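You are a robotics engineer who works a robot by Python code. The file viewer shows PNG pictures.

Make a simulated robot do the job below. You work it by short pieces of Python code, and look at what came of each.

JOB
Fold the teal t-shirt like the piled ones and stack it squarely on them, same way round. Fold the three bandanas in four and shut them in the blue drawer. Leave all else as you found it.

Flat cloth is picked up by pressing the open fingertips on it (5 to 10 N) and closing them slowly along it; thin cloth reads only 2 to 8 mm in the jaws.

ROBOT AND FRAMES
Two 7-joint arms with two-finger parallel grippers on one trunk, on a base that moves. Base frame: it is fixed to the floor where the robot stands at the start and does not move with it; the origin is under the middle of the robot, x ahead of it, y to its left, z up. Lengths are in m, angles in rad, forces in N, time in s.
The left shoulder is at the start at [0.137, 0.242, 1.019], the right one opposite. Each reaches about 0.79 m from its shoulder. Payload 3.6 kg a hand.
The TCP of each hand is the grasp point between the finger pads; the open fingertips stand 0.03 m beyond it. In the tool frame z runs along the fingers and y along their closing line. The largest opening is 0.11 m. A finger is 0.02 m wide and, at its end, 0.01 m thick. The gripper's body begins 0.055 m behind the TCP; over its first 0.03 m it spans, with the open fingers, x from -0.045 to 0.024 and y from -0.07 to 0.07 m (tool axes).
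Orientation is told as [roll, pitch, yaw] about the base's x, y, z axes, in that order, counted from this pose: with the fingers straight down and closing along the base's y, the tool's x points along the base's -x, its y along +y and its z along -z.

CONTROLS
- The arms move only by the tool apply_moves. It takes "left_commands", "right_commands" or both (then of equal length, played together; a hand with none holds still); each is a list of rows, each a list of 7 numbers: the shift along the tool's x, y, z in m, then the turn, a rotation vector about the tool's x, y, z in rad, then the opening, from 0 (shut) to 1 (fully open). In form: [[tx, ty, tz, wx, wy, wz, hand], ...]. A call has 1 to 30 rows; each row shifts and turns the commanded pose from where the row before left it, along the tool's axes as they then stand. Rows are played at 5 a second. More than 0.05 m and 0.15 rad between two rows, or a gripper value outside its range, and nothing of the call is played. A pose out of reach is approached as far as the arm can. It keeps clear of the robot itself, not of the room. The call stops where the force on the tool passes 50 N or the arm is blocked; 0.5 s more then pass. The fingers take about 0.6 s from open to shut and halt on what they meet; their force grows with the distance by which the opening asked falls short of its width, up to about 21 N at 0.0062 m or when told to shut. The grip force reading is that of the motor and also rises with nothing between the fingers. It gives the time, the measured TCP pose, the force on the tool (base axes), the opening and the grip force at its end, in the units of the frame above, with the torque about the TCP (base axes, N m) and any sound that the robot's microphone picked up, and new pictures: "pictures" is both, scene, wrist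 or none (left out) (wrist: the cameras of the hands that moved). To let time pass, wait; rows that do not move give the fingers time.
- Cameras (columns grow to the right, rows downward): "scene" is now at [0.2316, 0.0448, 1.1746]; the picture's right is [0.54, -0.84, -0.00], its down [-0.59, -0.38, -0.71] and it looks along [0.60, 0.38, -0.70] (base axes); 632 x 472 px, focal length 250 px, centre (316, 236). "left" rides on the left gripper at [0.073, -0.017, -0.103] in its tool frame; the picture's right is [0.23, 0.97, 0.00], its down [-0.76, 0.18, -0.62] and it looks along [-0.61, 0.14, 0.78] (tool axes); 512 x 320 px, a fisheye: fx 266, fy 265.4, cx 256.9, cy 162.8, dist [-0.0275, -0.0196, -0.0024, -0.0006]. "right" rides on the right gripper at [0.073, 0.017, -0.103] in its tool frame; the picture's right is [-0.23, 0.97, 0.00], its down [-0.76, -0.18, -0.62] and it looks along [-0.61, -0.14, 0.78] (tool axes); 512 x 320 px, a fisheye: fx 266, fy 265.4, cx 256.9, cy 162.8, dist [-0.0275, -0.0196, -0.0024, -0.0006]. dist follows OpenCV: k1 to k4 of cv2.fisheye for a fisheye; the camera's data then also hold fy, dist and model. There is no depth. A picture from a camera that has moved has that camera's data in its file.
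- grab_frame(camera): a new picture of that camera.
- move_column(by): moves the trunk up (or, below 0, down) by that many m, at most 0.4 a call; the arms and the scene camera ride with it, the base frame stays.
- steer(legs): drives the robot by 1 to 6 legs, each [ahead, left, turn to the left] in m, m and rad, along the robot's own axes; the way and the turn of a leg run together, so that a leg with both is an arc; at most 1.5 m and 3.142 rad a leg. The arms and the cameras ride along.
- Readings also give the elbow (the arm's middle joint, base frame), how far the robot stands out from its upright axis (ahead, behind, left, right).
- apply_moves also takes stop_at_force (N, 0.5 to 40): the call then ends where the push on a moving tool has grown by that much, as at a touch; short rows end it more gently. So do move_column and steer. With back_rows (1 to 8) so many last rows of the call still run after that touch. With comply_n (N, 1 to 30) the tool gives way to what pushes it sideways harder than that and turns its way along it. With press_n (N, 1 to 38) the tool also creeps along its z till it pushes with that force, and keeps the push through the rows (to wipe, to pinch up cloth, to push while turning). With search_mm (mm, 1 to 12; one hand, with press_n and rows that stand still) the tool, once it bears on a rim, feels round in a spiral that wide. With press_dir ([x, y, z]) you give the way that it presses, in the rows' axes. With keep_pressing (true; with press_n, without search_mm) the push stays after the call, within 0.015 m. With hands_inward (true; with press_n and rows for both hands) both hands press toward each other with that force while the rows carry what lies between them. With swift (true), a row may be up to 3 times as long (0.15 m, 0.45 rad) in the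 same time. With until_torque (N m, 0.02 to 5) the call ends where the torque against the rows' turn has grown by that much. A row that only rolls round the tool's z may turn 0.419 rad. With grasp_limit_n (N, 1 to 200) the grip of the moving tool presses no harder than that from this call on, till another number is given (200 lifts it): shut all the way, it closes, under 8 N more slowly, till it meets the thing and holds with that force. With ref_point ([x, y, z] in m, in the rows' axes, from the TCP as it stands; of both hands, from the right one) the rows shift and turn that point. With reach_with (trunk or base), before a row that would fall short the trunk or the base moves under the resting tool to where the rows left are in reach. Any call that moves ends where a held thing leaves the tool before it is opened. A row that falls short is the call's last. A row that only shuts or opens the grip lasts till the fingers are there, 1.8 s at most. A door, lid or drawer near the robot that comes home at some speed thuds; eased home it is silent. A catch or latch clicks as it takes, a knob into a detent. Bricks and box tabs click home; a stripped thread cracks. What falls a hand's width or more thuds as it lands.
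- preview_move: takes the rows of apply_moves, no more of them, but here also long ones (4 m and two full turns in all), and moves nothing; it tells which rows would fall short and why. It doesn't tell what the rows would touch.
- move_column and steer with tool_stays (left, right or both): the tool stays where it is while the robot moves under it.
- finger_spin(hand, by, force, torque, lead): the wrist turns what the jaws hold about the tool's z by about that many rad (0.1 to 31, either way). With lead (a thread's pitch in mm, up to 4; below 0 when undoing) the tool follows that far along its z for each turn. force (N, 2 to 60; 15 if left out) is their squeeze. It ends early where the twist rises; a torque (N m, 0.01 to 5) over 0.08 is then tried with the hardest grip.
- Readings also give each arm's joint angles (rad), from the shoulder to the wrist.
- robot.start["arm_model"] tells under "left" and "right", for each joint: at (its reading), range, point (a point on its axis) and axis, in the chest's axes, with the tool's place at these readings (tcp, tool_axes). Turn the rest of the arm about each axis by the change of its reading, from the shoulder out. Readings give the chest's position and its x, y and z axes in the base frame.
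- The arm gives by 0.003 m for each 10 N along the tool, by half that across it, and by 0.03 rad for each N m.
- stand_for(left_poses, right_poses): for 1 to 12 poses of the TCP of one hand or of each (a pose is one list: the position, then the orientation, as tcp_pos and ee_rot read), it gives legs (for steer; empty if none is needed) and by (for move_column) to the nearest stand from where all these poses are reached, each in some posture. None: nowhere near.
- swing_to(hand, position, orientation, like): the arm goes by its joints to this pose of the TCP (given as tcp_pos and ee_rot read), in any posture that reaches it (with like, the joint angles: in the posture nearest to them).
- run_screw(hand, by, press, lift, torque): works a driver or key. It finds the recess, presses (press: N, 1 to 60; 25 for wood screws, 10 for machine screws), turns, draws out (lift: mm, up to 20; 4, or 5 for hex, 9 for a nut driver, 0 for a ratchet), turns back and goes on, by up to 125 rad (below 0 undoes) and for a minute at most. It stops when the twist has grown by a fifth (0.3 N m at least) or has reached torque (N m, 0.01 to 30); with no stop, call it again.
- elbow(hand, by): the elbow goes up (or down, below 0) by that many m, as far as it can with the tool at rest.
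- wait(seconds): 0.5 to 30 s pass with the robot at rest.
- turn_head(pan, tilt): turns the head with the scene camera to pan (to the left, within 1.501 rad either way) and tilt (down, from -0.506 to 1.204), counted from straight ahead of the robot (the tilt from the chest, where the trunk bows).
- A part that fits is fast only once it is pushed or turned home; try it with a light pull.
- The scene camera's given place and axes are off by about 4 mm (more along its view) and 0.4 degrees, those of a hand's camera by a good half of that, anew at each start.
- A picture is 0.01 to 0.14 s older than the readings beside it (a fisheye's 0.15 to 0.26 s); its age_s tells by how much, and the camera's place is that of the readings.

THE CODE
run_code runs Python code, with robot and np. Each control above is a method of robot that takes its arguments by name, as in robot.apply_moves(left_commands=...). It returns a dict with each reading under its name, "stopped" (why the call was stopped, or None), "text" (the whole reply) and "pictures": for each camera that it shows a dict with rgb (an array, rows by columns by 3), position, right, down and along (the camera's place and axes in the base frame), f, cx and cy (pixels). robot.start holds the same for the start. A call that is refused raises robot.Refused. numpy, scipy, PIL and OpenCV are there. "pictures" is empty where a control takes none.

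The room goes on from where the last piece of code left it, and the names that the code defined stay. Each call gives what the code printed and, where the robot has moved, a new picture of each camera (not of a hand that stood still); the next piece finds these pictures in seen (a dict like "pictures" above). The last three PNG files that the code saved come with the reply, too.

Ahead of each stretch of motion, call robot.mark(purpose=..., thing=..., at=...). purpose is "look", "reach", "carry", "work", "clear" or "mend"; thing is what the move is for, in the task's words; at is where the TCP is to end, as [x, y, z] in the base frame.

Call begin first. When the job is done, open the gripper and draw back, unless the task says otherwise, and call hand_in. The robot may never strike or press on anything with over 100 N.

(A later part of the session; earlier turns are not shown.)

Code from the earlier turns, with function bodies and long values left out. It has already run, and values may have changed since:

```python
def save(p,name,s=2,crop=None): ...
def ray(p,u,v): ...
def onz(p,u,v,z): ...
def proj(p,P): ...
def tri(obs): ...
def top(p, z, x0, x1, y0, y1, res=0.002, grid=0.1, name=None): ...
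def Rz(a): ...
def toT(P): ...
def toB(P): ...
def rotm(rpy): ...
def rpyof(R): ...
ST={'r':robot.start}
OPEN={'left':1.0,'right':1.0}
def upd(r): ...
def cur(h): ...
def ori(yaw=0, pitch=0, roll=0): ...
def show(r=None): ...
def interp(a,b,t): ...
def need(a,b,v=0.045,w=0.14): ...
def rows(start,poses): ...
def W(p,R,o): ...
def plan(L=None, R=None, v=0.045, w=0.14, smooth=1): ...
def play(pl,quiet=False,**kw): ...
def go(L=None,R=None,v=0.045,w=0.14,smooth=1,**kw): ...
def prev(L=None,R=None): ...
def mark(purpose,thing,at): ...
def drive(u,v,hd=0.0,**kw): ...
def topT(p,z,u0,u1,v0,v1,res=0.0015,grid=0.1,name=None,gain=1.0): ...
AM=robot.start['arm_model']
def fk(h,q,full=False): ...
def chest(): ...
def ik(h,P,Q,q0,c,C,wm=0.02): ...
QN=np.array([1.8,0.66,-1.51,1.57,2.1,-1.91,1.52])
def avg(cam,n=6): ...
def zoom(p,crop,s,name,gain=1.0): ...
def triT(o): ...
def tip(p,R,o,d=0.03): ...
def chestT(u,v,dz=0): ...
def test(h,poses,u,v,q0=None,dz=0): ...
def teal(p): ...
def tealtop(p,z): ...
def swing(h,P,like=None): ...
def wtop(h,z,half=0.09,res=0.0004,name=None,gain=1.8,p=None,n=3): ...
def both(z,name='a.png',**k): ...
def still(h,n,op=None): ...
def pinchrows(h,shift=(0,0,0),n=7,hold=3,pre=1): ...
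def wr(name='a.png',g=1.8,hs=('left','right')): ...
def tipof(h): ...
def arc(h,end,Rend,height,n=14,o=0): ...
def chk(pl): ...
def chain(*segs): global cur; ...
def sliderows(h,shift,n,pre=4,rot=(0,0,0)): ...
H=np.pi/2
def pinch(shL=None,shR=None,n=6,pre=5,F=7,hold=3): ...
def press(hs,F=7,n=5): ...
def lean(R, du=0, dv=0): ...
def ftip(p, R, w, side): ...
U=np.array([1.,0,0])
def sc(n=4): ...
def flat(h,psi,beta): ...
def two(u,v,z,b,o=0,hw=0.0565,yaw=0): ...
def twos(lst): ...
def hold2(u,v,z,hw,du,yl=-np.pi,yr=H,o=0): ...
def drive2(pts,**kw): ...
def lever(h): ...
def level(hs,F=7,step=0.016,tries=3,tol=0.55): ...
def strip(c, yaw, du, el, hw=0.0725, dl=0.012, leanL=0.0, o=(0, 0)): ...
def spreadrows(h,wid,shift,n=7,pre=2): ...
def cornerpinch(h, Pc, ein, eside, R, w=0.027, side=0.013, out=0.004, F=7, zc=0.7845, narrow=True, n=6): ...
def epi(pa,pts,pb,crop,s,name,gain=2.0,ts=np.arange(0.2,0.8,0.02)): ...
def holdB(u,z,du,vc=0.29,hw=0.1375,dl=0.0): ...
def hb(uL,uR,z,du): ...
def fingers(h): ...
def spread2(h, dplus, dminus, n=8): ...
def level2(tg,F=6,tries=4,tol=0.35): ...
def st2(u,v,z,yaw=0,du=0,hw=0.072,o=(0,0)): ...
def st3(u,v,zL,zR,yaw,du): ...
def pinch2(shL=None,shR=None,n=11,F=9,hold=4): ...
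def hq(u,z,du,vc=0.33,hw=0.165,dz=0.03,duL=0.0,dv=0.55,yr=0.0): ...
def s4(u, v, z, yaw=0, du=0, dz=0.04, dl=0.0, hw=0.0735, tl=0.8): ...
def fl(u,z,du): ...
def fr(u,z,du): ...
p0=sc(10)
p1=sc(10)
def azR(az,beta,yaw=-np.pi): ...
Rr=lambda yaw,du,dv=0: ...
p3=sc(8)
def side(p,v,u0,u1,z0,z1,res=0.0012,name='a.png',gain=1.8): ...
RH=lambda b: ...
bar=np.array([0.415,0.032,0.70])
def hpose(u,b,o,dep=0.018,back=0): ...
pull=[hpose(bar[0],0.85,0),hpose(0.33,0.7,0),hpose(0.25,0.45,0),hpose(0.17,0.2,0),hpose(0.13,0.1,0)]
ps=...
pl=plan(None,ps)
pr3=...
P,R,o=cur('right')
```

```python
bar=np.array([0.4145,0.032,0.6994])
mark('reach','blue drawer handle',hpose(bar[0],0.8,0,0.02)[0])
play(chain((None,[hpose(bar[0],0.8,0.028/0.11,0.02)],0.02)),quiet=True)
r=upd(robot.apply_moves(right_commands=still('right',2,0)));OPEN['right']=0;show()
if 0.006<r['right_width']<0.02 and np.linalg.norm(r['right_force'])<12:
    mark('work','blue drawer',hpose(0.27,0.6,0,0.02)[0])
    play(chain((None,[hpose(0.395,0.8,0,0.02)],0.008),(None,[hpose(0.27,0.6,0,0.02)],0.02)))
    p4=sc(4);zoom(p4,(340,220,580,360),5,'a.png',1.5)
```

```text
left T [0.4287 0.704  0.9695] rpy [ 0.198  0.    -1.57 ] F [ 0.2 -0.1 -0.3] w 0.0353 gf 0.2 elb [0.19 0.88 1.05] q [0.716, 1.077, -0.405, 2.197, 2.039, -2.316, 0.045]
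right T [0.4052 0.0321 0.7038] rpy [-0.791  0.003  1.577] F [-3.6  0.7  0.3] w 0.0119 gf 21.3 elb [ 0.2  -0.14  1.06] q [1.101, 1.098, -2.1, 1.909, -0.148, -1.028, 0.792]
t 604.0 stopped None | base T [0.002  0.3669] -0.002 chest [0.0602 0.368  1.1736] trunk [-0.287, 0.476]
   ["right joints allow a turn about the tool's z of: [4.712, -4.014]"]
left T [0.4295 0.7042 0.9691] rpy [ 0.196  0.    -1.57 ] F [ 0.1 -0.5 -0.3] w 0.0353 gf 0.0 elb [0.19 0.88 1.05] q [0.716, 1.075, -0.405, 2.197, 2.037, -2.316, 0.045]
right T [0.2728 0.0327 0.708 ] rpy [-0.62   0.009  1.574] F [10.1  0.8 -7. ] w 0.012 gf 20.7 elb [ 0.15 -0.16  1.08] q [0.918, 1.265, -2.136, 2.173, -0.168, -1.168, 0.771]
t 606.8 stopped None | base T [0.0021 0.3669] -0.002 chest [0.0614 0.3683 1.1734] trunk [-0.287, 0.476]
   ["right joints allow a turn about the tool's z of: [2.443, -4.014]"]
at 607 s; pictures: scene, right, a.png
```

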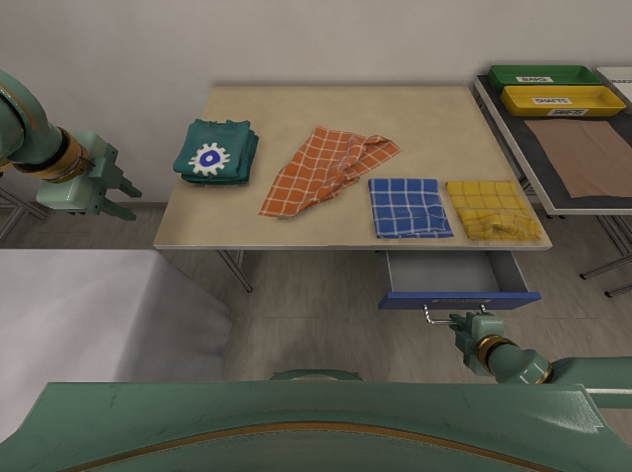

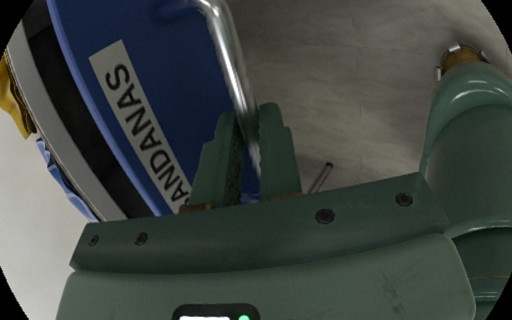

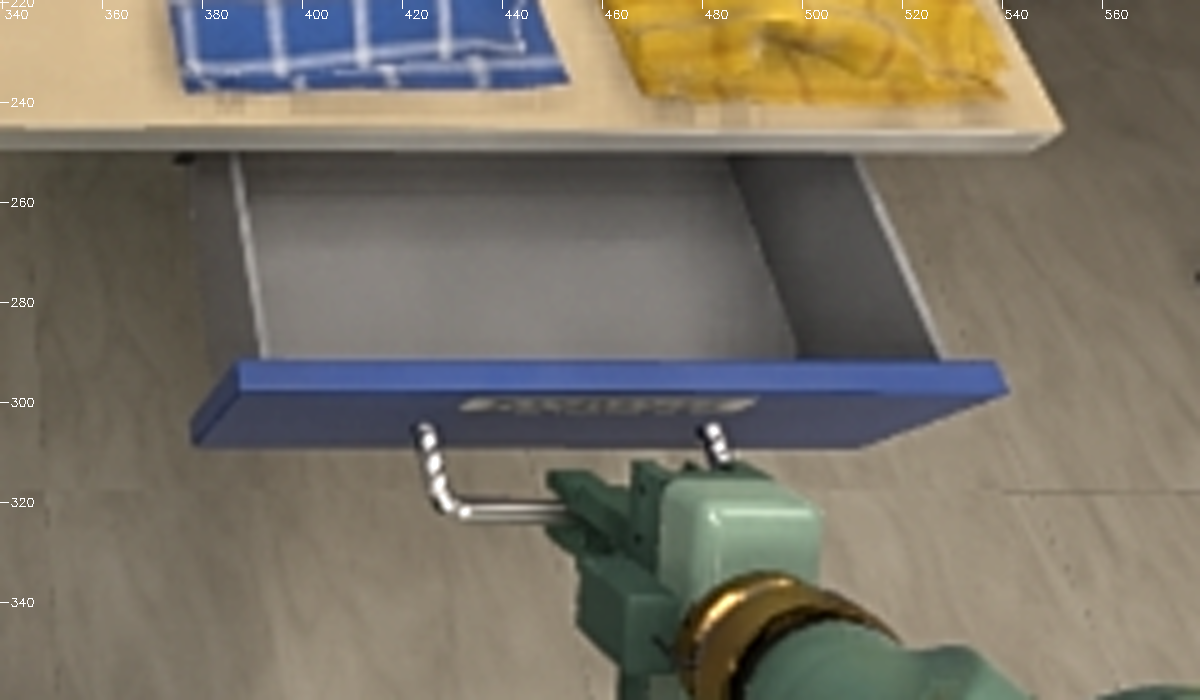

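```python
mark('work','blue drawer',hpose(0.165,0.3,0,0.02)[0])
play(chain((None,[hpose(0.165,0.3,0,0.02)],0.012)),stop_at_force=14)
p4=sc(4);zoom(p4,(340,220,620,390),4,'a.png',1.5)
```

```text
left T [0.4294 0.7042 0.9693] rpy [ 0.197  0.    -1.57 ] F [ 0.1 -0.4 -0.1] w 0.0353 gf 0.1 elb [0.19 0.88 1.05] q [0.716, 1.075, -0.405, 2.197, 2.037, -2.316, 0.045]
right T [0.1613 0.0329 0.7123] rpy [-0.307  0.     1.575] F [10.3 -2.   1.2] w 0.012 gf 21.3 elb [ 0.12 -0.17  1.1 ] q [0.829, 1.379, -2.203, 2.321, -0.014, -1.126, 0.606]
t 611.7 stopped None | base T [0.0021 0.3669] -0.002 chest [0.0612 0.3684 1.1734] trunk [-0.287, 0.476]
   ["right joints allow a turn about the tool's z of: [2.443, -3.665]"]
at 612 s; pictures: scene, right, a.png
```

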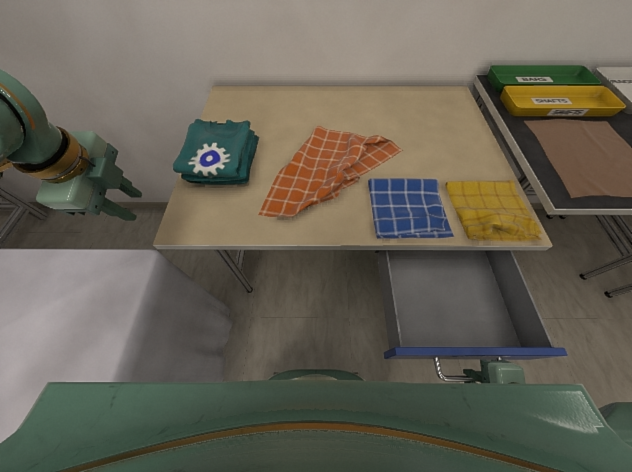

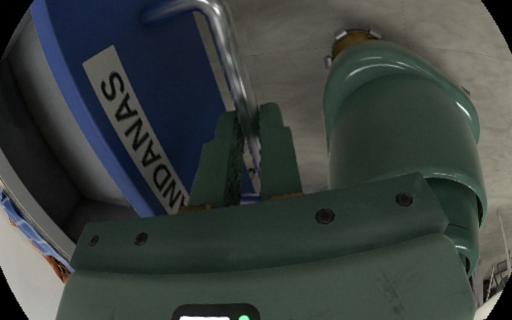

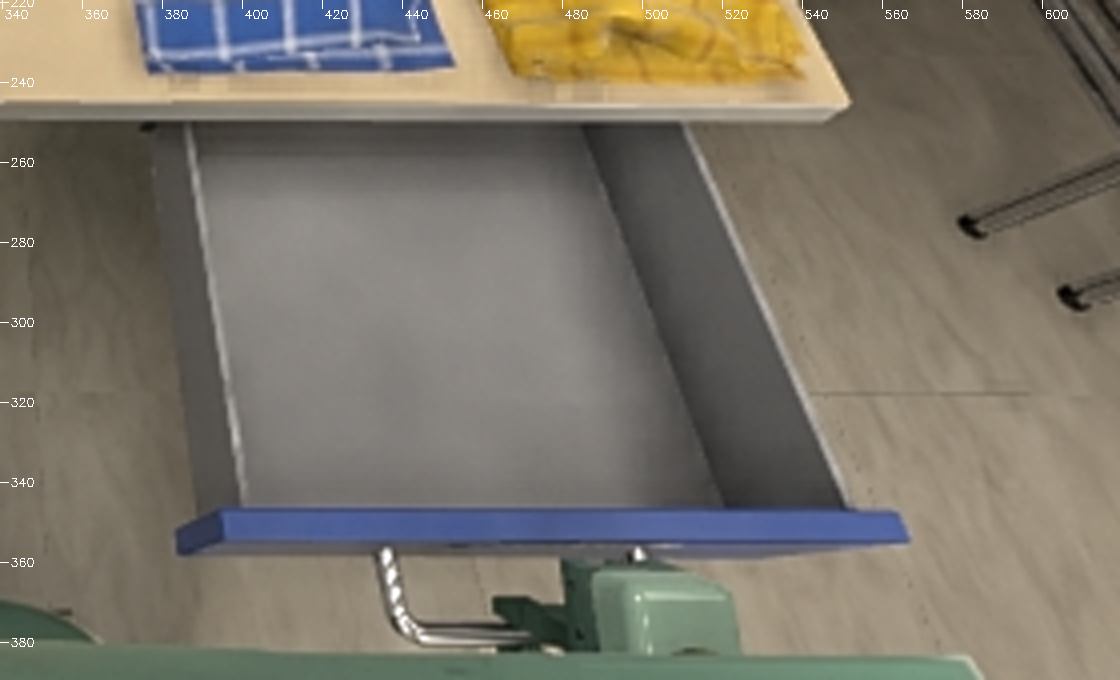

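```python
P,R,o=cur('right')
mark('clear','blue drawer handle',P+[0.02,0,0.15])
r=play({'right':[W(P+[0.002,0,0],R,0),W(P+[0.002,0,0],R,0)]},quiet=True);print(toT(r['right_force']))
for nm,px,z in(('front top outer L',(395,355),0.75),('outer R',(566,355),0.75),('inner L',(395,346.5),0.75),('wallL',(399.5,345),0.74),('wallL2',(386.5,251),0.74),('wallR',(550,346),0.74),('wallR2',(510.5,251),0.74),('floorR',(520,346),0.665),('floorR2',(485,251),0.665)):
    print(nm,toT(onz(p4,*px,z)))
if toT(r['right_force'])[0]<7:
    P,R,o=cur('right');o=0.03/0.11
    play(chain((None,[W(P,R,o)],0.02),(None,[W(P-R[:,2]*0.04,R,o),tip([0.22,0.0,0.82],RH(0.15),0.3),tip([0.40,-0.02,0.87],RH(0.15),0.3)],0.04)))
```

```text
[ 6.7527 -1.4181  1.1   ]
front top outer L [0.201  0.2055 0.75  ]
outer R [ 0.2015 -0.1472  0.75  ]
inner L [0.2172 0.203  0.75  ]
wallL [0.2212 0.19   0.74  ]
wallL2 [0.4449 0.1868 0.74  ]
wallR [ 0.2196 -0.1307  0.74  ]
wallR2 [ 0.4452 -0.1332  0.74  ]
floorR [ 0.2275 -0.123   0.665 ]
floorR2 [ 0.4823 -0.1237  0.665 ]
left T [0.4288 0.7043 0.9693] rpy [ 0.197  0.    -1.57 ] F [ 0.3 -0.2  0.1] w 0.0353 gf 0.0 elb [0.19 0.88 1.05] q [0.716, 1.075, -0.405, 2.197, 2.037, -2.316, 0.045]
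right T [0.1657 0.0235 0.7708] rpy [-0.253 -0.012  1.559] F [ 0.1 -0.1  0.1] w 0.0298 gf 0.1 elb [ 0.08 -0.19  1.15] q [0.911, 1.614, -2.136, 2.512, 0.195, -1.047, 0.325]
t 614.0 stopped None | base T [0.0021 0.3669] -0.002 chest [0.0604 0.368  1.1737] trunk [-0.287, 0.476]
   ['right hand out of reach, approached as far as the arm can: row 4 (row 4: joint 4 at its end (1 is at the shoulder); short by 0.029 m and 0.035 rad)', "right joints allow a turn about the tool's z of: [2.618, -3.316]"]
at 614 s; pictures: scene, right
```

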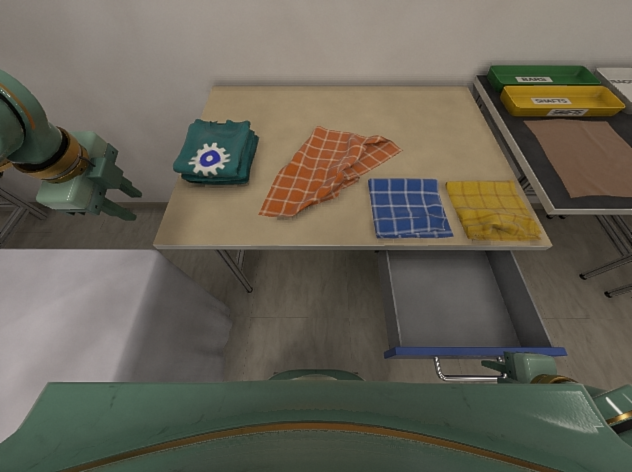

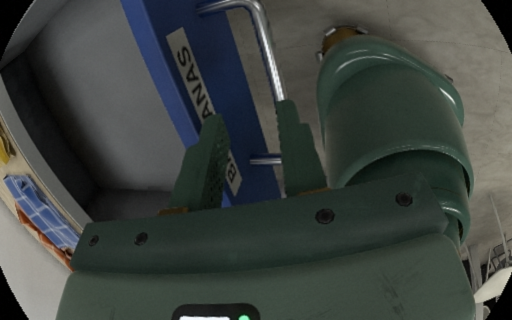

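```python
pr4=avg('right',4);save(np.clip(pr4['rgb']*1.6,0,255),'a.png',2.5)
def axd(px):
    oo,d=ray(pr4,*px);oo=toT(oo);d=toT(d);c=np.array([0.002,0.367]);t=((c-oo[:2])@d[:2])/(d[:2]@d[:2]);X=oo+t*d;return X.round(3),round(float(np.linalg.norm(X[:2]-c)),3)
for px in((318,100),(324,140),(329,180),(468,150),(470,195),(470,225),(462,110)): print(px,axd(px))
print(AM['right']['point'][:4] if 'point' in AM['right'] else AM['right'].keys())
qL=np.array(ST['r']['left_joint angles']);qR=QN
for bu,bv,vc,uf in((0.03,0.125,0.129,0.64),(0.03,0.08,0.129,0.64),(0.03,-0.08,-0.088,0.63),(0.03,-0.04,-0.088,0.63)):
    print('base',bu,bv)
    for h,s in(('left',1),('right',-1)):
        test(h,[tip([uf+(0.008 if s<0 else 0),vc+s*0.075,0.782],lean(ori(-s*H),0,-s*0.12),0),tip([0.27,0.03+s*0.075,0.85],lean(ori(-s*H),-0.2,-s*0.12),0),tip([0.39,0.03+s*0.075,0.665],lean(ori(-s*H),0.25,-s*0.12),0)],bu,bv)
```

```text
(318, 100) (array([0.208, 0.32 , 0.149]), 0.211)
(324, 140) (array([0.185, 0.338, 0.33 ]), 0.185)
(329, 180) (array([0.168, 0.349, 0.461]), 0.167)
(468, 150) (array([-0.129,  0.262,  0.479]), 0.168)
(470, 195) (array([-0.109,  0.291,  0.568]), 0.135)
(470, 225) (array([-0.098,  0.305,  0.623]), 0.118)
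(462, 110) (array([-0.144,  0.226,  0.388]), 0.203)
[[0.0193, -0.1739, 0.0001], [0.0193, -0.2419, 0.0001], [0.08, -0.251, 0.0708], [0.2247, -0.2431, 0.2368]]
base 0.03 0.125
  l [0.64  0.208 0.812] err 0.000 0.00 [ 1.28  0.11 -1.19  0.79  1.64 -1.68 -0.45] marg 0.51 elb [0.39 0.38 1.04]
  l [0.276 0.109 0.879] err 0.000 0.00 [ 1.38  0.22 -1.68  2.17  1.85 -1.71  0.91] marg 0.34 elb [0.4  0.41 1.06]
  l [0.383 0.109 0.694] err 0.000 0.00 [ 0.64  0.22 -1.36  1.69  0.81 -1.69  0.3 ] marg 0.62 elb [0.26 0.41 0.9 ]
  r [0.648 0.05  0.812] err 0.000 0.00 [ 1.3   0.06 -1.18  0.69  1.63 -1.66 -0.5 ] marg 0.46 elb [ 0.4  -0.11  1.05]
  r [ 0.276 -0.049  0.879] err 0.004 0.01 [ 1.23  0.97 -1.54  2.51  1.85 -1.76  0.5 ] marg 0.00 elb [ 0.28 -0.36  1.07]
  r [ 0.383 -0.049  0.694] err 0.000 0.00 [ 0.4   0.75 -1.05  2.    0.82 -1.45 -0.06] marg 0.52 elb [ 0.18 -0.31  0.94]
base 0.03 0.08
  l [0.64  0.208 0.812] err 0.000 0.00 [ 1.25  0.23 -1.16  0.89  1.65 -1.71 -0.48] marg 0.63 elb [0.39 0.37 1.04]
  l [0.276 0.109 0.879] err 0.000 0.00 [ 1.38  0.38 -1.68  2.29  1.84 -1.71  0.87] marg 0.22 elb [0.39 0.41 1.06]
  l [0.383 0.109 0.694] err 0.000 0.00 [ 0.58  0.35 -1.29  1.8   0.8  -1.68  0.23] marg 0.71 elb [0.24 0.4  0.9 ]
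  r [0.648 0.05  0.812] err 0.000 0.00 [ 1.34 -0.1  -1.19  0.49  1.61 -1.6  -0.55] marg 0.30 elb [ 0.4  -0.1   1.06]
  r [ 0.276 -0.049  0.879] err 0.000 0.00 [ 1.3   0.78 -1.62  2.49  1.83 -1.75  0.67] marg 0.02 elb [ 0.33 -0.36  1.07]
  r [ 0.383 -0.049  0.694] err 0.000 0.00 [ 0.45  0.63 -1.12  1.96  0.81 -1.55  0.03] marg 0.55 elb [ 0.2  -0.32  0.92]
base 0.03 -0.08
  l [ 0.63  -0.009  0.812] err 0.000 0.00 [ 1.27  0.12 -1.22  0.86  1.65 -1.68 -0.39] marg 0.52 elb [0.39 0.17 1.04]
  l [0.276 0.109 0.879] err 0.005 0.01 [ 1.21  1.03 -1.52  2.51  1.85 -1.75  0.44] marg 0.00 elb [0.27 0.41 1.08]
  l [0.383 0.109 0.694] err 0.000 0.00 [ 0.39  0.78 -1.04  2.    0.83 -1.42 -0.09] marg 0.51 elb [0.18 0.36 0.94]
  r [ 0.638 -0.167  0.812] err 0.000 0.00 [ 1.27  0.14 -1.19  0.84  1.64 -1.69 -0.44] marg 0.54 elb [ 0.39 -0.34  1.04]
  r [ 0.276 -0.049  0.879] err 0.000 0.00 [ 1.38  0.18 -1.67  2.14  1.86 -1.72  0.92] marg 0.38 elb [ 0.4  -0.35  1.06]
  r [ 0.383 -0.049  0.694] err 0.000 0.00 [ 0.66  0.19 -1.38  1.66  0.82 -1.69  0.32] marg 0.59 elb [ 0.26 -0.35  0.9 ]
base 0.03 -0.04
  l [ 0.63  -0.009  0.812] err 0.000 0.00 [ 1.3  -0.   -1.25  0.73  1.64 -1.65 -0.4 ] marg 0.40 elb [0.39 0.17 1.05]
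  l [0.276 0.109 0.879] err 0.000 0.00 [ 1.27  0.86 -1.59  2.51  1.83 -1.76  0.61] marg 0.01 elb [0.31 0.42 1.07]
  l [0.383 0.109 0.694] err 0.000 0.00 [ 0.43  0.67 -1.09  1.98  0.81 -1.51 -0.01] marg 0.54 elb [0.19 0.38 0.92]
  r [ 0.638 -0.167  0.812] err 0.000 0.00 [ 1.25  0.24 -1.16  0.91  1.66 -1.71 -0.46] marg 0.64 elb [ 0.39 -0.33  1.04]
  r [ 0.276 -0.049  0.879] err 0.000 0.00 [ 1.39  0.31 -1.68  2.25  1.84 -1.71  0.89] marg 0.26 elb [ 0.39 -0.35  1.06]
  r [ 0.383 -0.049  0.694] err 0.000 0.00 [ 0.61  0.3  -1.32  1.76  0.81 -1.69  0.26] marg 0.70 elb [ 0.25 -0.35  0.9 ]
at 614 s; pictures: a.png
```

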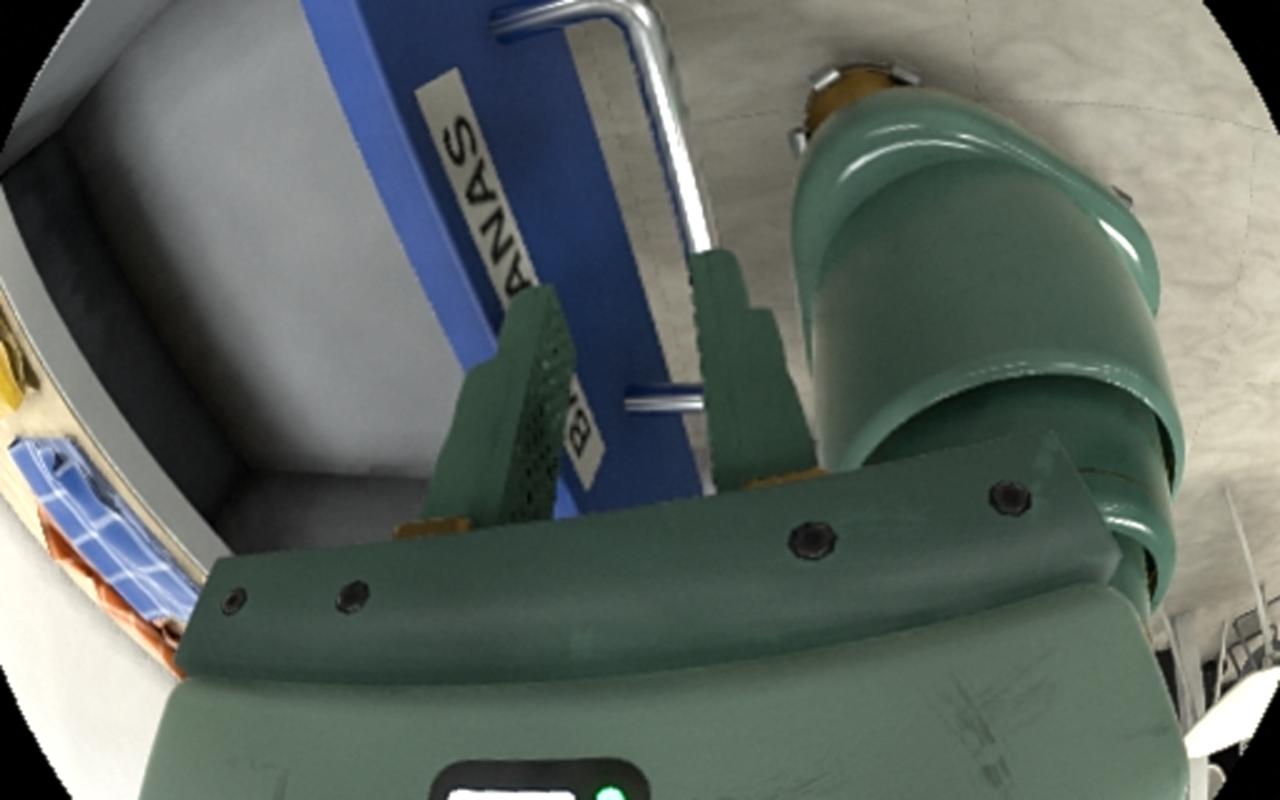

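```python
print('back',[toT(onz(pr4,*px,0.66)).round(3) for px in((26,52),(98,187))])
RLp=lambda du=0,dv=-0.12: lean(ori(-H),du,dv)
RRp=lambda du=0,dv=0.12: lean(ori(H),du,dv)
dv_=0.367-0.10
Rp=[tip([0.165,-0.045,0.775],RRp(0.15,0.1),0.28),tip([0.25,-0.05,0.81],RRp(0.0,0.15),0.28),tip([0.45,0.12,0.86],RRp(0.05),0.28),tip([0.585,0.057+dv_,0.86],RRp(0.1),0.28)]
Lp=[tip([0.44,0.69,0.94],RLp(0.2,0),0.3),tip([0.46,0.65,0.935],RLp(0.15,-0.03),0.3),tip([0.52,0.53,0.90],RLp(0.1,-0.1),0.28),tip([0.577,0.203+dv_,0.86],RLp(0.1),0.28)]
pl=plan(Lp,Rp)
if chk(pl):
    mark('reach','blue bandana',[0.61,0.057,0.89]);r=play(pl,quiet=True);print(r['stopped'])
    if not r['stopped']:
        drive2([(0.0,0.25),(0.026,0.10)])
        both(0.786,half=0.09)
```

```text
back [array([ 0.546, -0.118,  0.66 ]), array([0.552, 0.175, 0.66 ])]
every row is in reach
None
left T [0.598  0.2078 0.89  ] rpy [ 0.101 -0.122 -1.57 ] F [ 0.8 -0.2  0.1] w 0.0323 gf 0.0 elb [0.36 0.39 0.99] q [1.042, 0.223, -0.726, 1.4, 1.567, -2.255, -0.044]
right T [0.6054 0.0541 0.8906] rpy [-0.098 -0.12   1.577] F [-0.5  0.2  0.4] w 0.0328 gf 0.0 elb [ 0.39 -0.18  1.05] q [1.293, 0.211, -1.145, 1.251, 1.669, -1.901, -0.051]
t 620.3 stopped None | base T [0.026  0.1009] 0.004 chest [0.0844 0.1015 1.1738] trunk [-0.287, 0.476]
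at 620 s; pictures: scene, right, left, a.png
```

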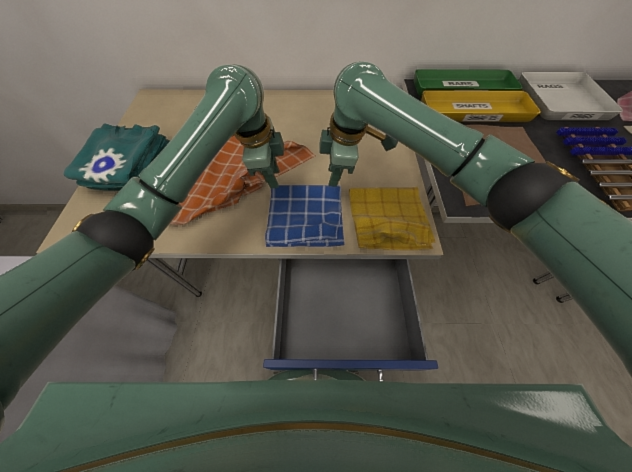

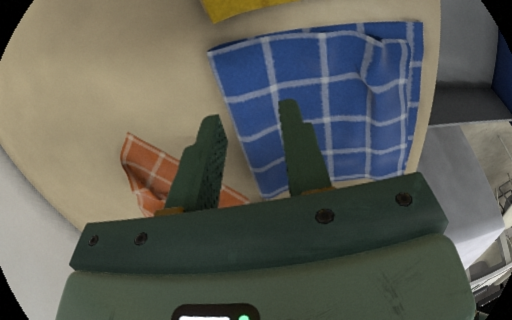

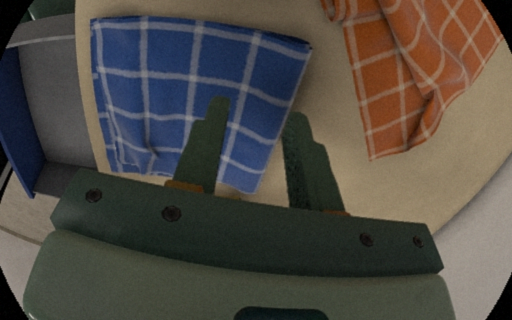

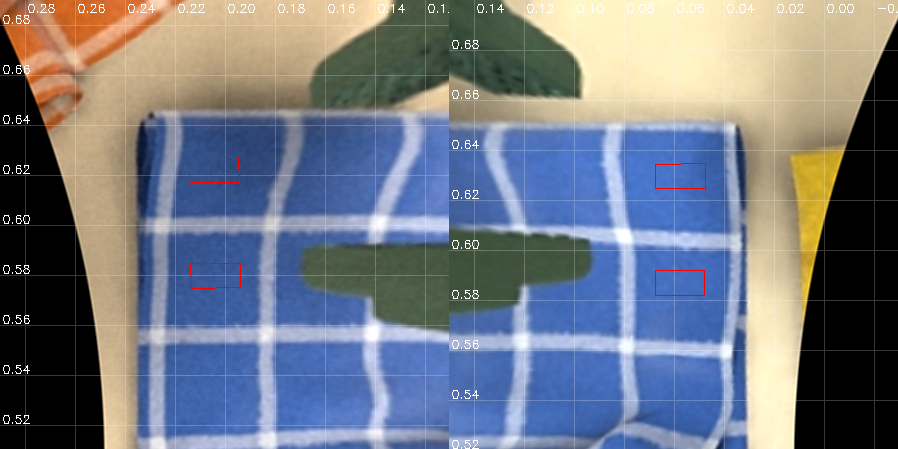

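```python
w=0.032
def spine(h,u,v,z,du=-0.06,dv=0.15,w=0.032):
    R=RLp(du,-dv) if h=='left' else RRp(du,dv)
    return ftip([u+0.009,v,z],R,w,U)
Lp=[spine('left',0.646,0.207,0.815),spine('left',0.646,0.207,0.7875)]
Rp=[spine('right',0.651,0.061,0.815),spine('right',0.651,0.061,0.7875)]
pl=chain((Lp[:1],Rp[:1],0.03),(Lp[1:],Rp[1:],0.012))
if chk(pl) and 'short' not in prev([spine('left',0.646,0.207,0.778)],[spine('right',0.651,0.061,0.778)])['text']:
    mark('reach','blue bandana',Rp[-1][0]);play(pl,quiet=True)
    press(['left','right'],5,4);print({h:(lever(h)[0],[f.round(4) for f in fingers(h)]) for h in('left','right')})
    wr('a.png')
```

```text
every row is in reach
every row is in reach
{'left': (array([0.6338, 0.2054, 0.7832]), 5.5), 'right': (array([0.6382, 0.0603, 0.7819]), 0.9)}
{'left': (-1.2632141100458205, [array([0.6549, 0.2054, 0.7819]), array([0.6126, 0.2055, 0.7844])]), 'right': (-1.121137502551306, [array([0.6169, 0.0602, 0.7831]), array([0.6596, 0.0603, 0.7807])])}
at 624 s; pictures: scene, right, left, a.png
```

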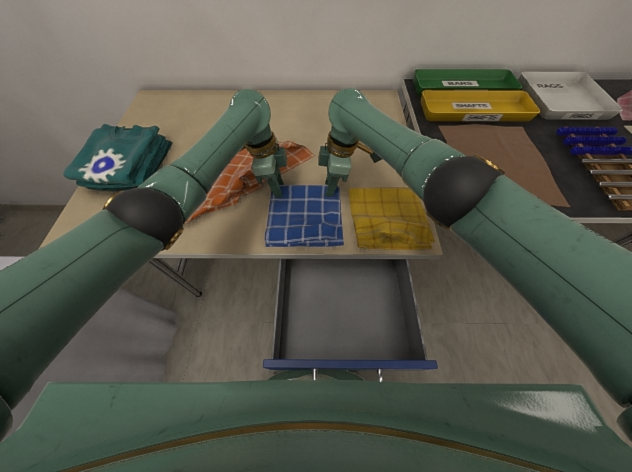

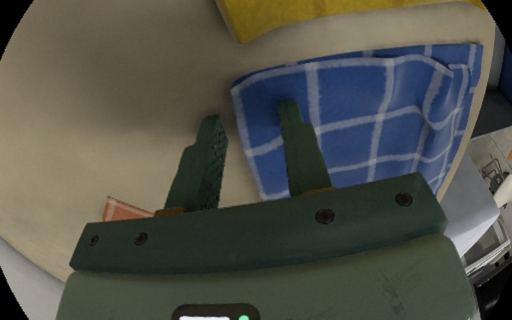

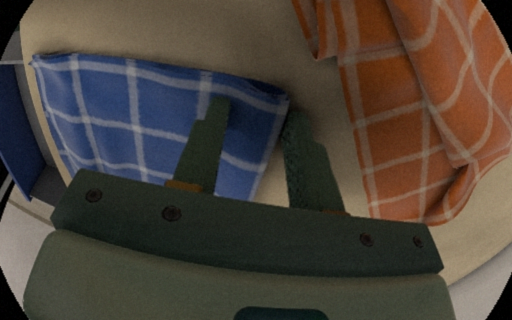

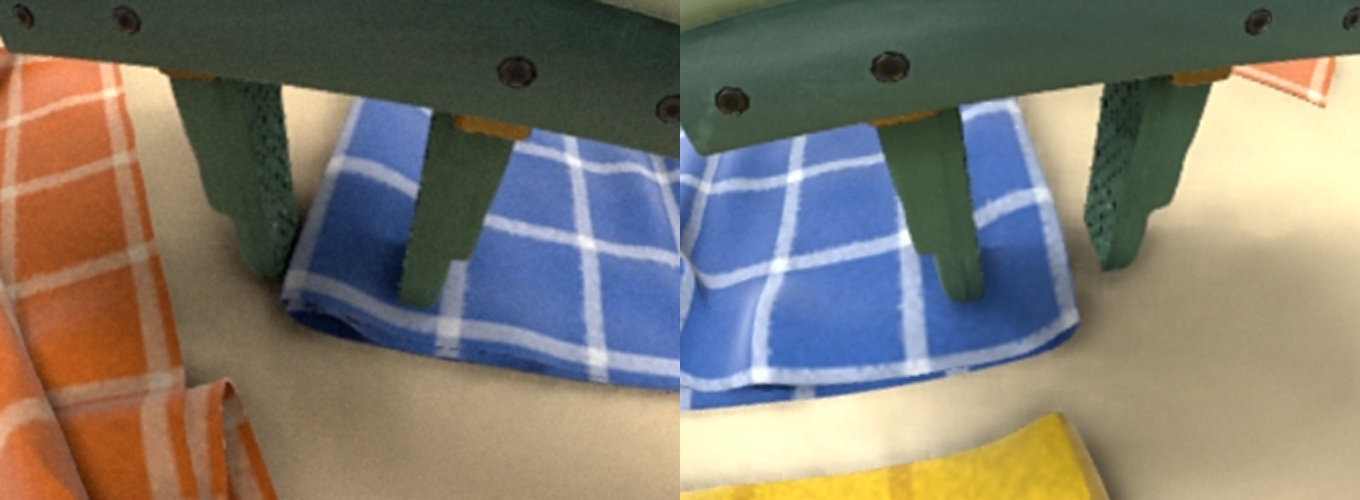

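```python
mark('work','blue bandana',cur('right')[0]+[-0.014,0,0])
r=pinch((-0.014,0,0),(-0.014,0,0),n=7,pre=3,F=5,hold=4);wr('a.png')
```

```text
left T [0.6217 0.2094 0.8135] rpy [-0.056 -0.145 -1.568] F [ 1.1 -0.   5.4] w 0.0116 gf 19.1 elb [0.37 0.35 1.  ] q [1.089, 0.096, -0.709, 0.909, 1.422, -2.005, -0.426]
right T [0.6263 0.0572 0.8116] rpy [ 0.056 -0.152  1.568] F [ 0.7 -0.2  5.5] w 0.0091 gf 21.4 elb [ 0.39 -0.11  1.04] q [1.265, -0.005, -1.096, 0.682, 1.613, -1.735, -0.452]
t 627.0 stopped None | base T [0.026  0.1007] 0.004 chest [0.0843 0.0997 1.1737] trunk [-0.287, 0.476]
   ["left joints allow a turn about the tool's z of: [2.443, -3.491]", "right joints allow a turn about the tool's z of: [3.491, -2.443]"]
at 627 s; pictures: scene, right, left, a.png
```

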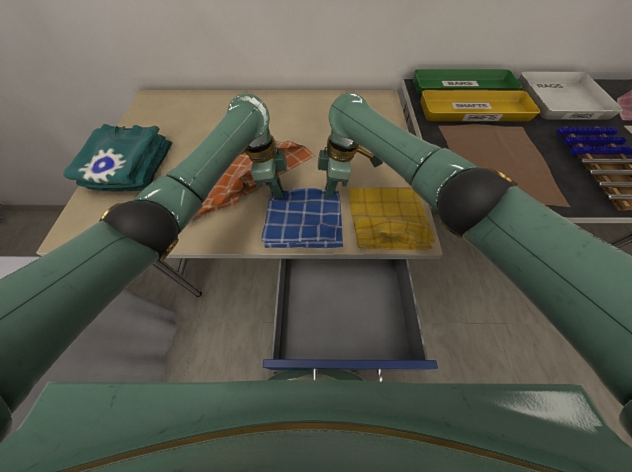

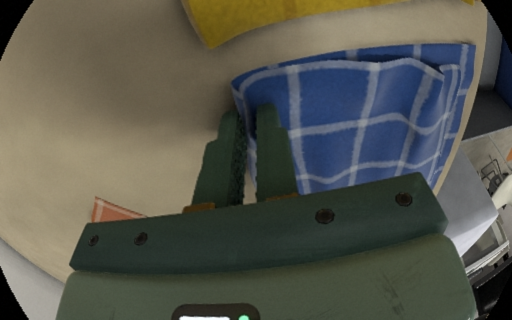

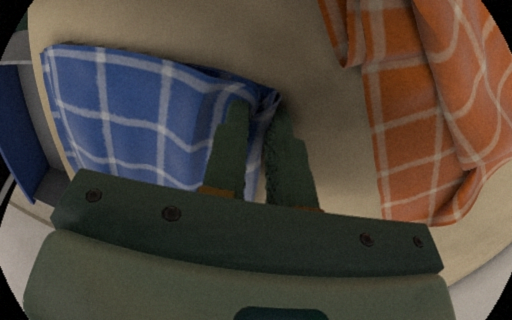

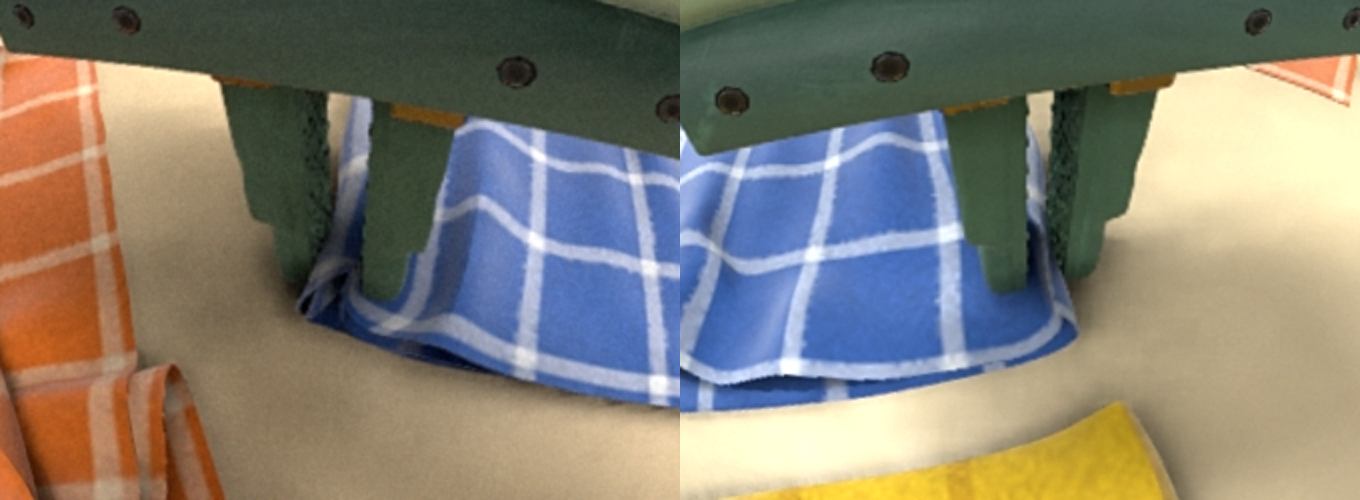

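```python
tl,tr=tipof('left'),tipof('right');print(tl,tr)
HW=(tl[1]-tr[1])/2;DU=tr[0]-tl[0]
def pair(u,v,z,du,dv=0.15,o=0,hw=None): 
    hw=HW if hw is None else hw
    return tip([u,v+hw,z],RLp(du,-dv),o),tip([u+DU,v-hw,z],RRp(du,dv),o)
def gop(pts,v=0.04,purpose='carry',thing='blue bandana',**kw):
    ps=[pair(*p) for p in pts];pl=plan([p[0] for p in ps],[p[1] for p in ps],v=v)
    if chk(pl): mark(purpose,thing,ps[-1][1][0]);return play(pl,**kw)
vc=(tl[1]+tr[1])/2
r=gop([(0.608,vc,0.83,0.0),(0.56,vc,0.91,0.1),(0.50,vc-0.015,0.965,0.1),(0.41,0.07,0.955,0.0),(0.335,0.045,0.88,-0.05,0.18)],v=0.03)
p5=sc(4);zoom(p5,(220,130,470,380),4,'a.png',1.5);wr('b.png')
```

```text
[0.62   0.2051 0.7839] [0.6247 0.0617 0.782 ]
every row is in reach
left T [0.3356 0.1221 0.9096] rpy [-0.052 -0.187 -1.563] F [ 0.5 -4.7 -0.5] w 0.0113 gf 18.5 elb [0.34 0.42 0.98] q [1.037, 0.354, -1.204, 2.25, 1.958, -2.302, 0.946]
right T [ 0.3406 -0.032   0.9099] rpy [ 0.054 -0.181  1.563] F [-0.3  4.6  0.3] w 0.0081 gf 19.7 elb [ 0.31 -0.35  1.05] q [1.133, 0.805, -1.243, 2.419, 1.915, -1.965, 0.59]
t 630.6 stopped None | base T [0.0261 0.1007] 0.004 chest [0.0849 0.0996 1.1733] trunk [-0.287, 0.476]
   ["left joints allow a turn about the tool's z of: [4.189, -2.269]", "right joints allow a turn about the tool's z of: [2.443, -4.014]"]
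at 634 s; pictures: scene, right, left, a.png, b.png
```

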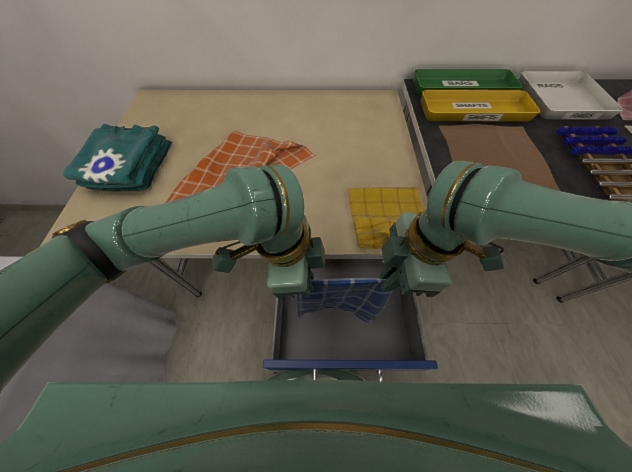

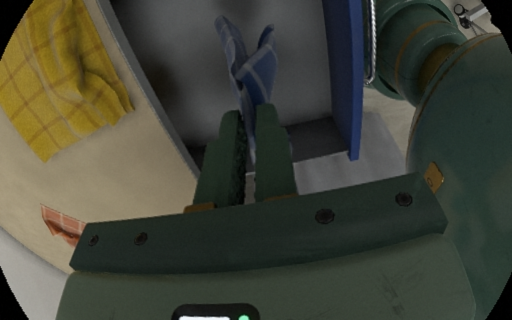

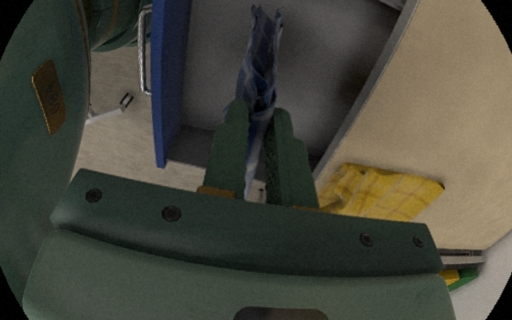

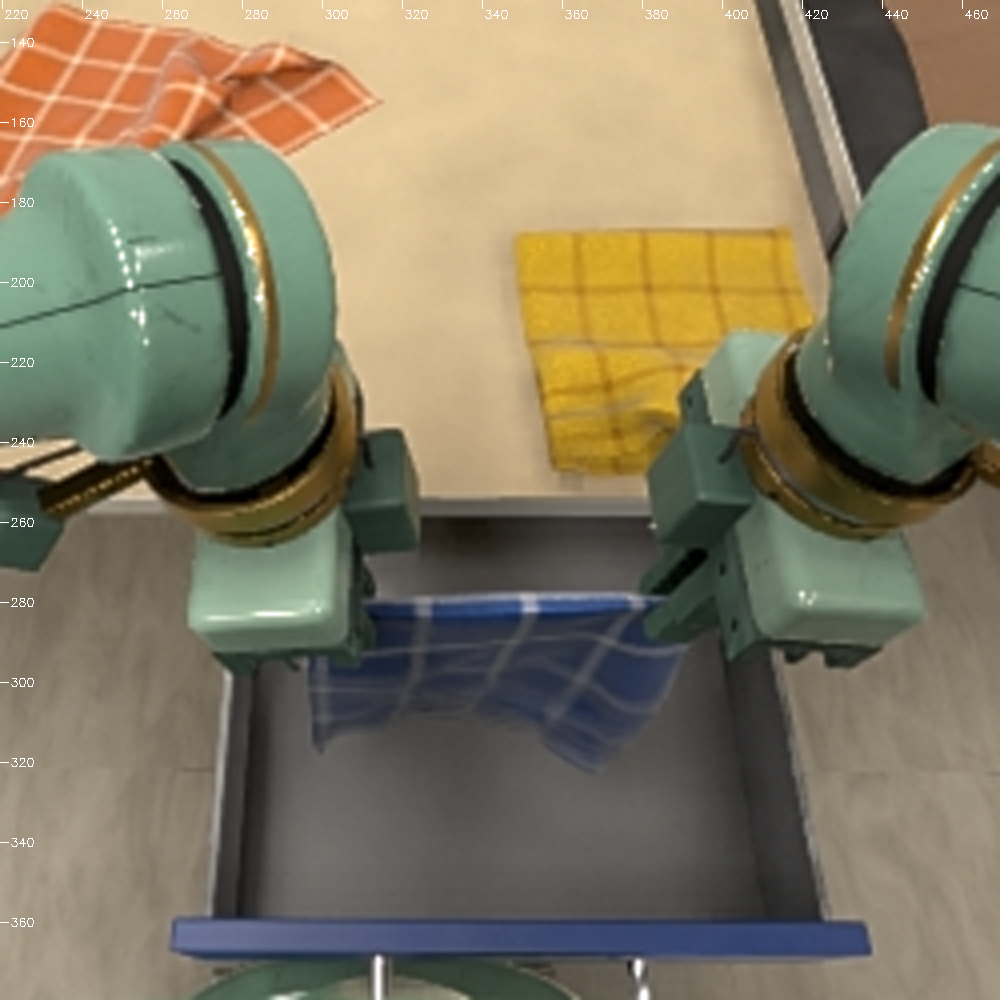

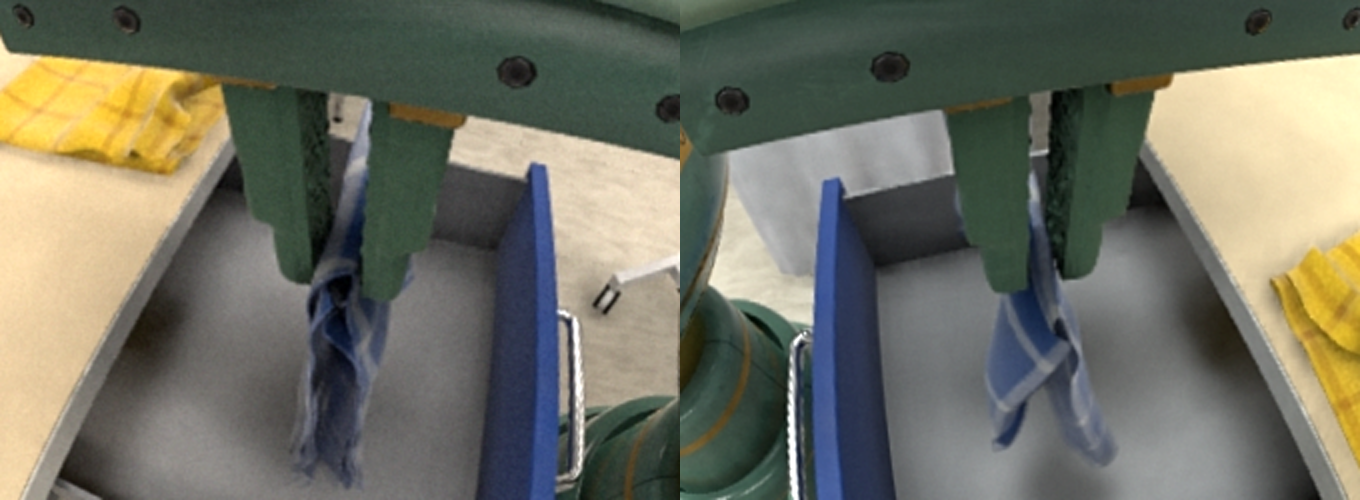

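```python
a=avg('right',4);b=avg('left',4)
zoom(a,(190,0,310,130),6,'a.png',2.2);zoom(b,(210,0,320,130),6,'b.png',2.6)
print(triT([(p5,368.5,322),(a,272,26)]),triT([(p5,299,317),(b,255,6)]))
# drawer floor: inner front-left floor corner seen by both hand cameras is hidden, use the right wall's foot
print('wall foot L',[toT(onz(p5,*px,z)).round(3) for px in((279,358),(283,298)) for z in(0.655,0.665)])
print('wall top L',toT(onz(p5,274,358,0.74)),'R',toT(onz(p5,425,358,0.74)),'foot R',[toT(onz(p5,409,358,z)).round(3) for z in(0.655,0.665)])
print('front',toT(onz(p5,340,359.5,0.75)),toT(onz(p5,340,367.5,0.75)))
```

```text
(array([ 0.3032, -0.0212,  0.7078]), [0.005, 0.005]) (array([0.3098, 0.1387, 0.7169]), [0.0025, 0.0025])
wall foot L [array([0.225, 0.189, 0.655]), array([0.225, 0.187, 0.665]), array([0.37 , 0.189, 0.655]), array([0.367, 0.188, 0.665])]
wall top L [0.2197 0.1877 0.74  ] R [ 0.2205 -0.1273  0.74  ] foot R [array([ 0.226, -0.122,  0.655]), array([ 0.225, -0.119,  0.665])]
front [0.2166 0.051  0.75  ] [0.2021 0.0517 0.75  ]
at 634 s; pictures: a.png, b.png
```

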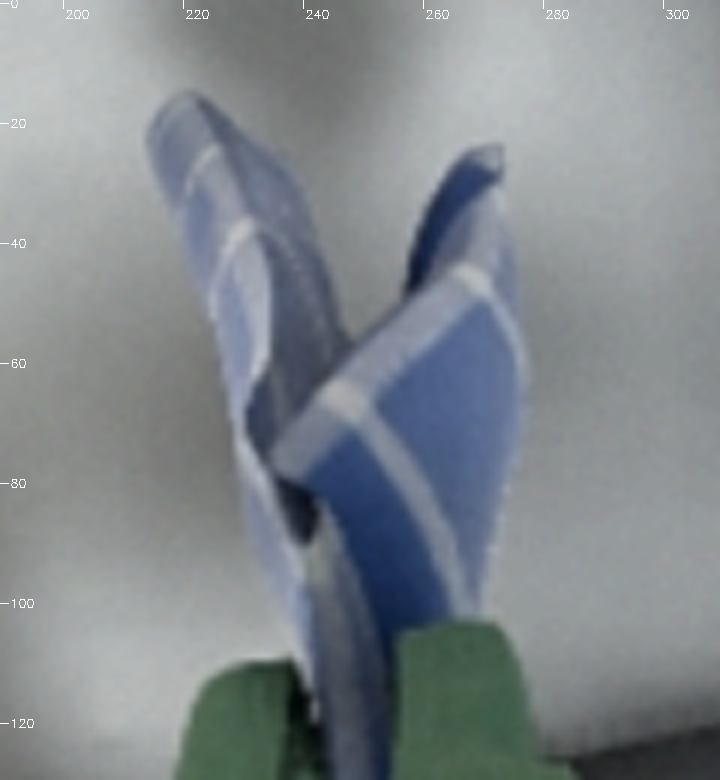

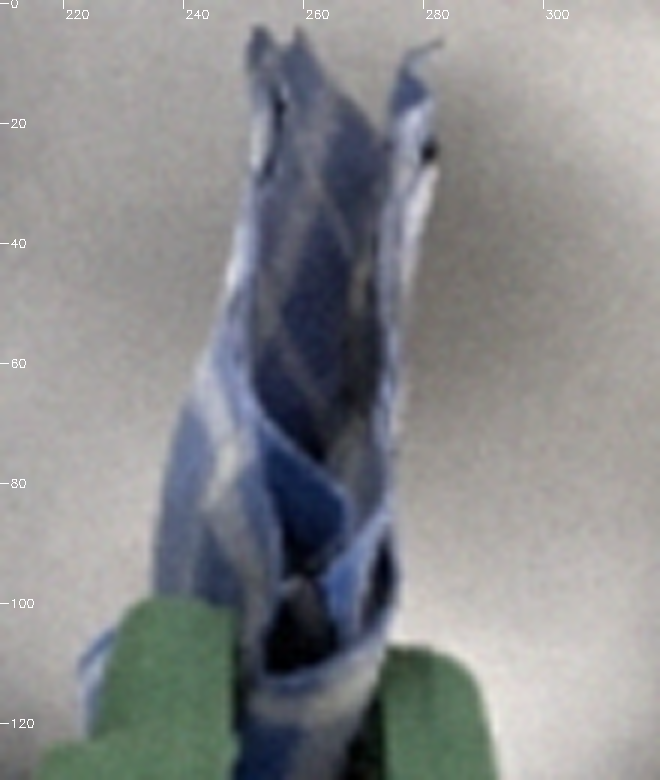

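```python
HW-=0.001
r=gop([(0.29,0.035,0.86,-0.25,0.18),(0.248,0.028,0.845,-0.4,0.18)],v=0.025)
if r and not r['stopped'] and 'out of reach' not in r['text']:
    r=gop([(0.262,0.028,0.83,-0.35,0.18),(0.295,0.028,0.82,-0.25,0.17),(0.345,0.028,0.772,0.0,0.15),(0.39,0.028,0.722,0.3,0.15),(0.408,0.028,0.68,0.5,0.15)],v=0.022)
p5=sc(4);zoom(p5,(240,220,460,380),5,'a.png',1.8);wr('b.png',2.2)
```

```text
every row is in reach
left T [0.2588 0.1049 0.8727] rpy [-0.407 -0.175 -1.533] F [ 0.7 -3.5 -0.7] w 0.0111 gf 17.6 elb [0.31 0.41 0.95] q [0.878, 0.305, -1.25, 2.175, 2.058, -2.218, 0.92]
right T [ 0.2643 -0.0485  0.8724] rpy [ 0.409 -0.18   1.536] F [-0.4  3.5  0.2] w 0.008 gf 19.7 elb [ 0.27 -0.36  1.03] q [0.995, 0.878, -1.311, 2.402, 2.049, -1.88, 0.476]
t 635.9 stopped None | base T [0.0261 0.1007] 0.004 chest [0.0848 0.0996 1.1738] trunk [-0.287, 0.476]
   ["left joints allow a turn about the tool's z of: [4.189, -0.698]", "right joints allow a turn about the tool's z of: [2.618, -4.014]"]
every row is in reach
left T [0.3946 0.1035 0.7056] rpy [ 0.502 -0.14  -1.614] F [ 0.2 -0.6  0.2] w 0.011 gf 18.2 elb [0.24 0.41 0.9 ] q [0.59, 0.314, -1.389, 1.806, 0.487, -1.6, 0.33]
right T [ 0.3993 -0.0484  0.7057] rpy [-0.504 -0.136  1.606] F [-0.1  0.3  0.3] w 0.008 gf 19.4 elb [ 0.2  -0.33  0.94] q [0.534, 0.749, -1.302, 2.019, 0.464, -1.333, 0.185]
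t 639.3 stopped None | base T [0.0261 0.1007] 0.004 chest [0.0846 0.0996 1.1738] trunk [-0.287, 0.476]
   ["left joints allow a turn about the tool's z of: [4.363, -2.094]", "right joints allow a turn about the tool's z of: [3.316, -4.189]"]
at 639 s; pictures: scene, right, left, a.png, b.png
```

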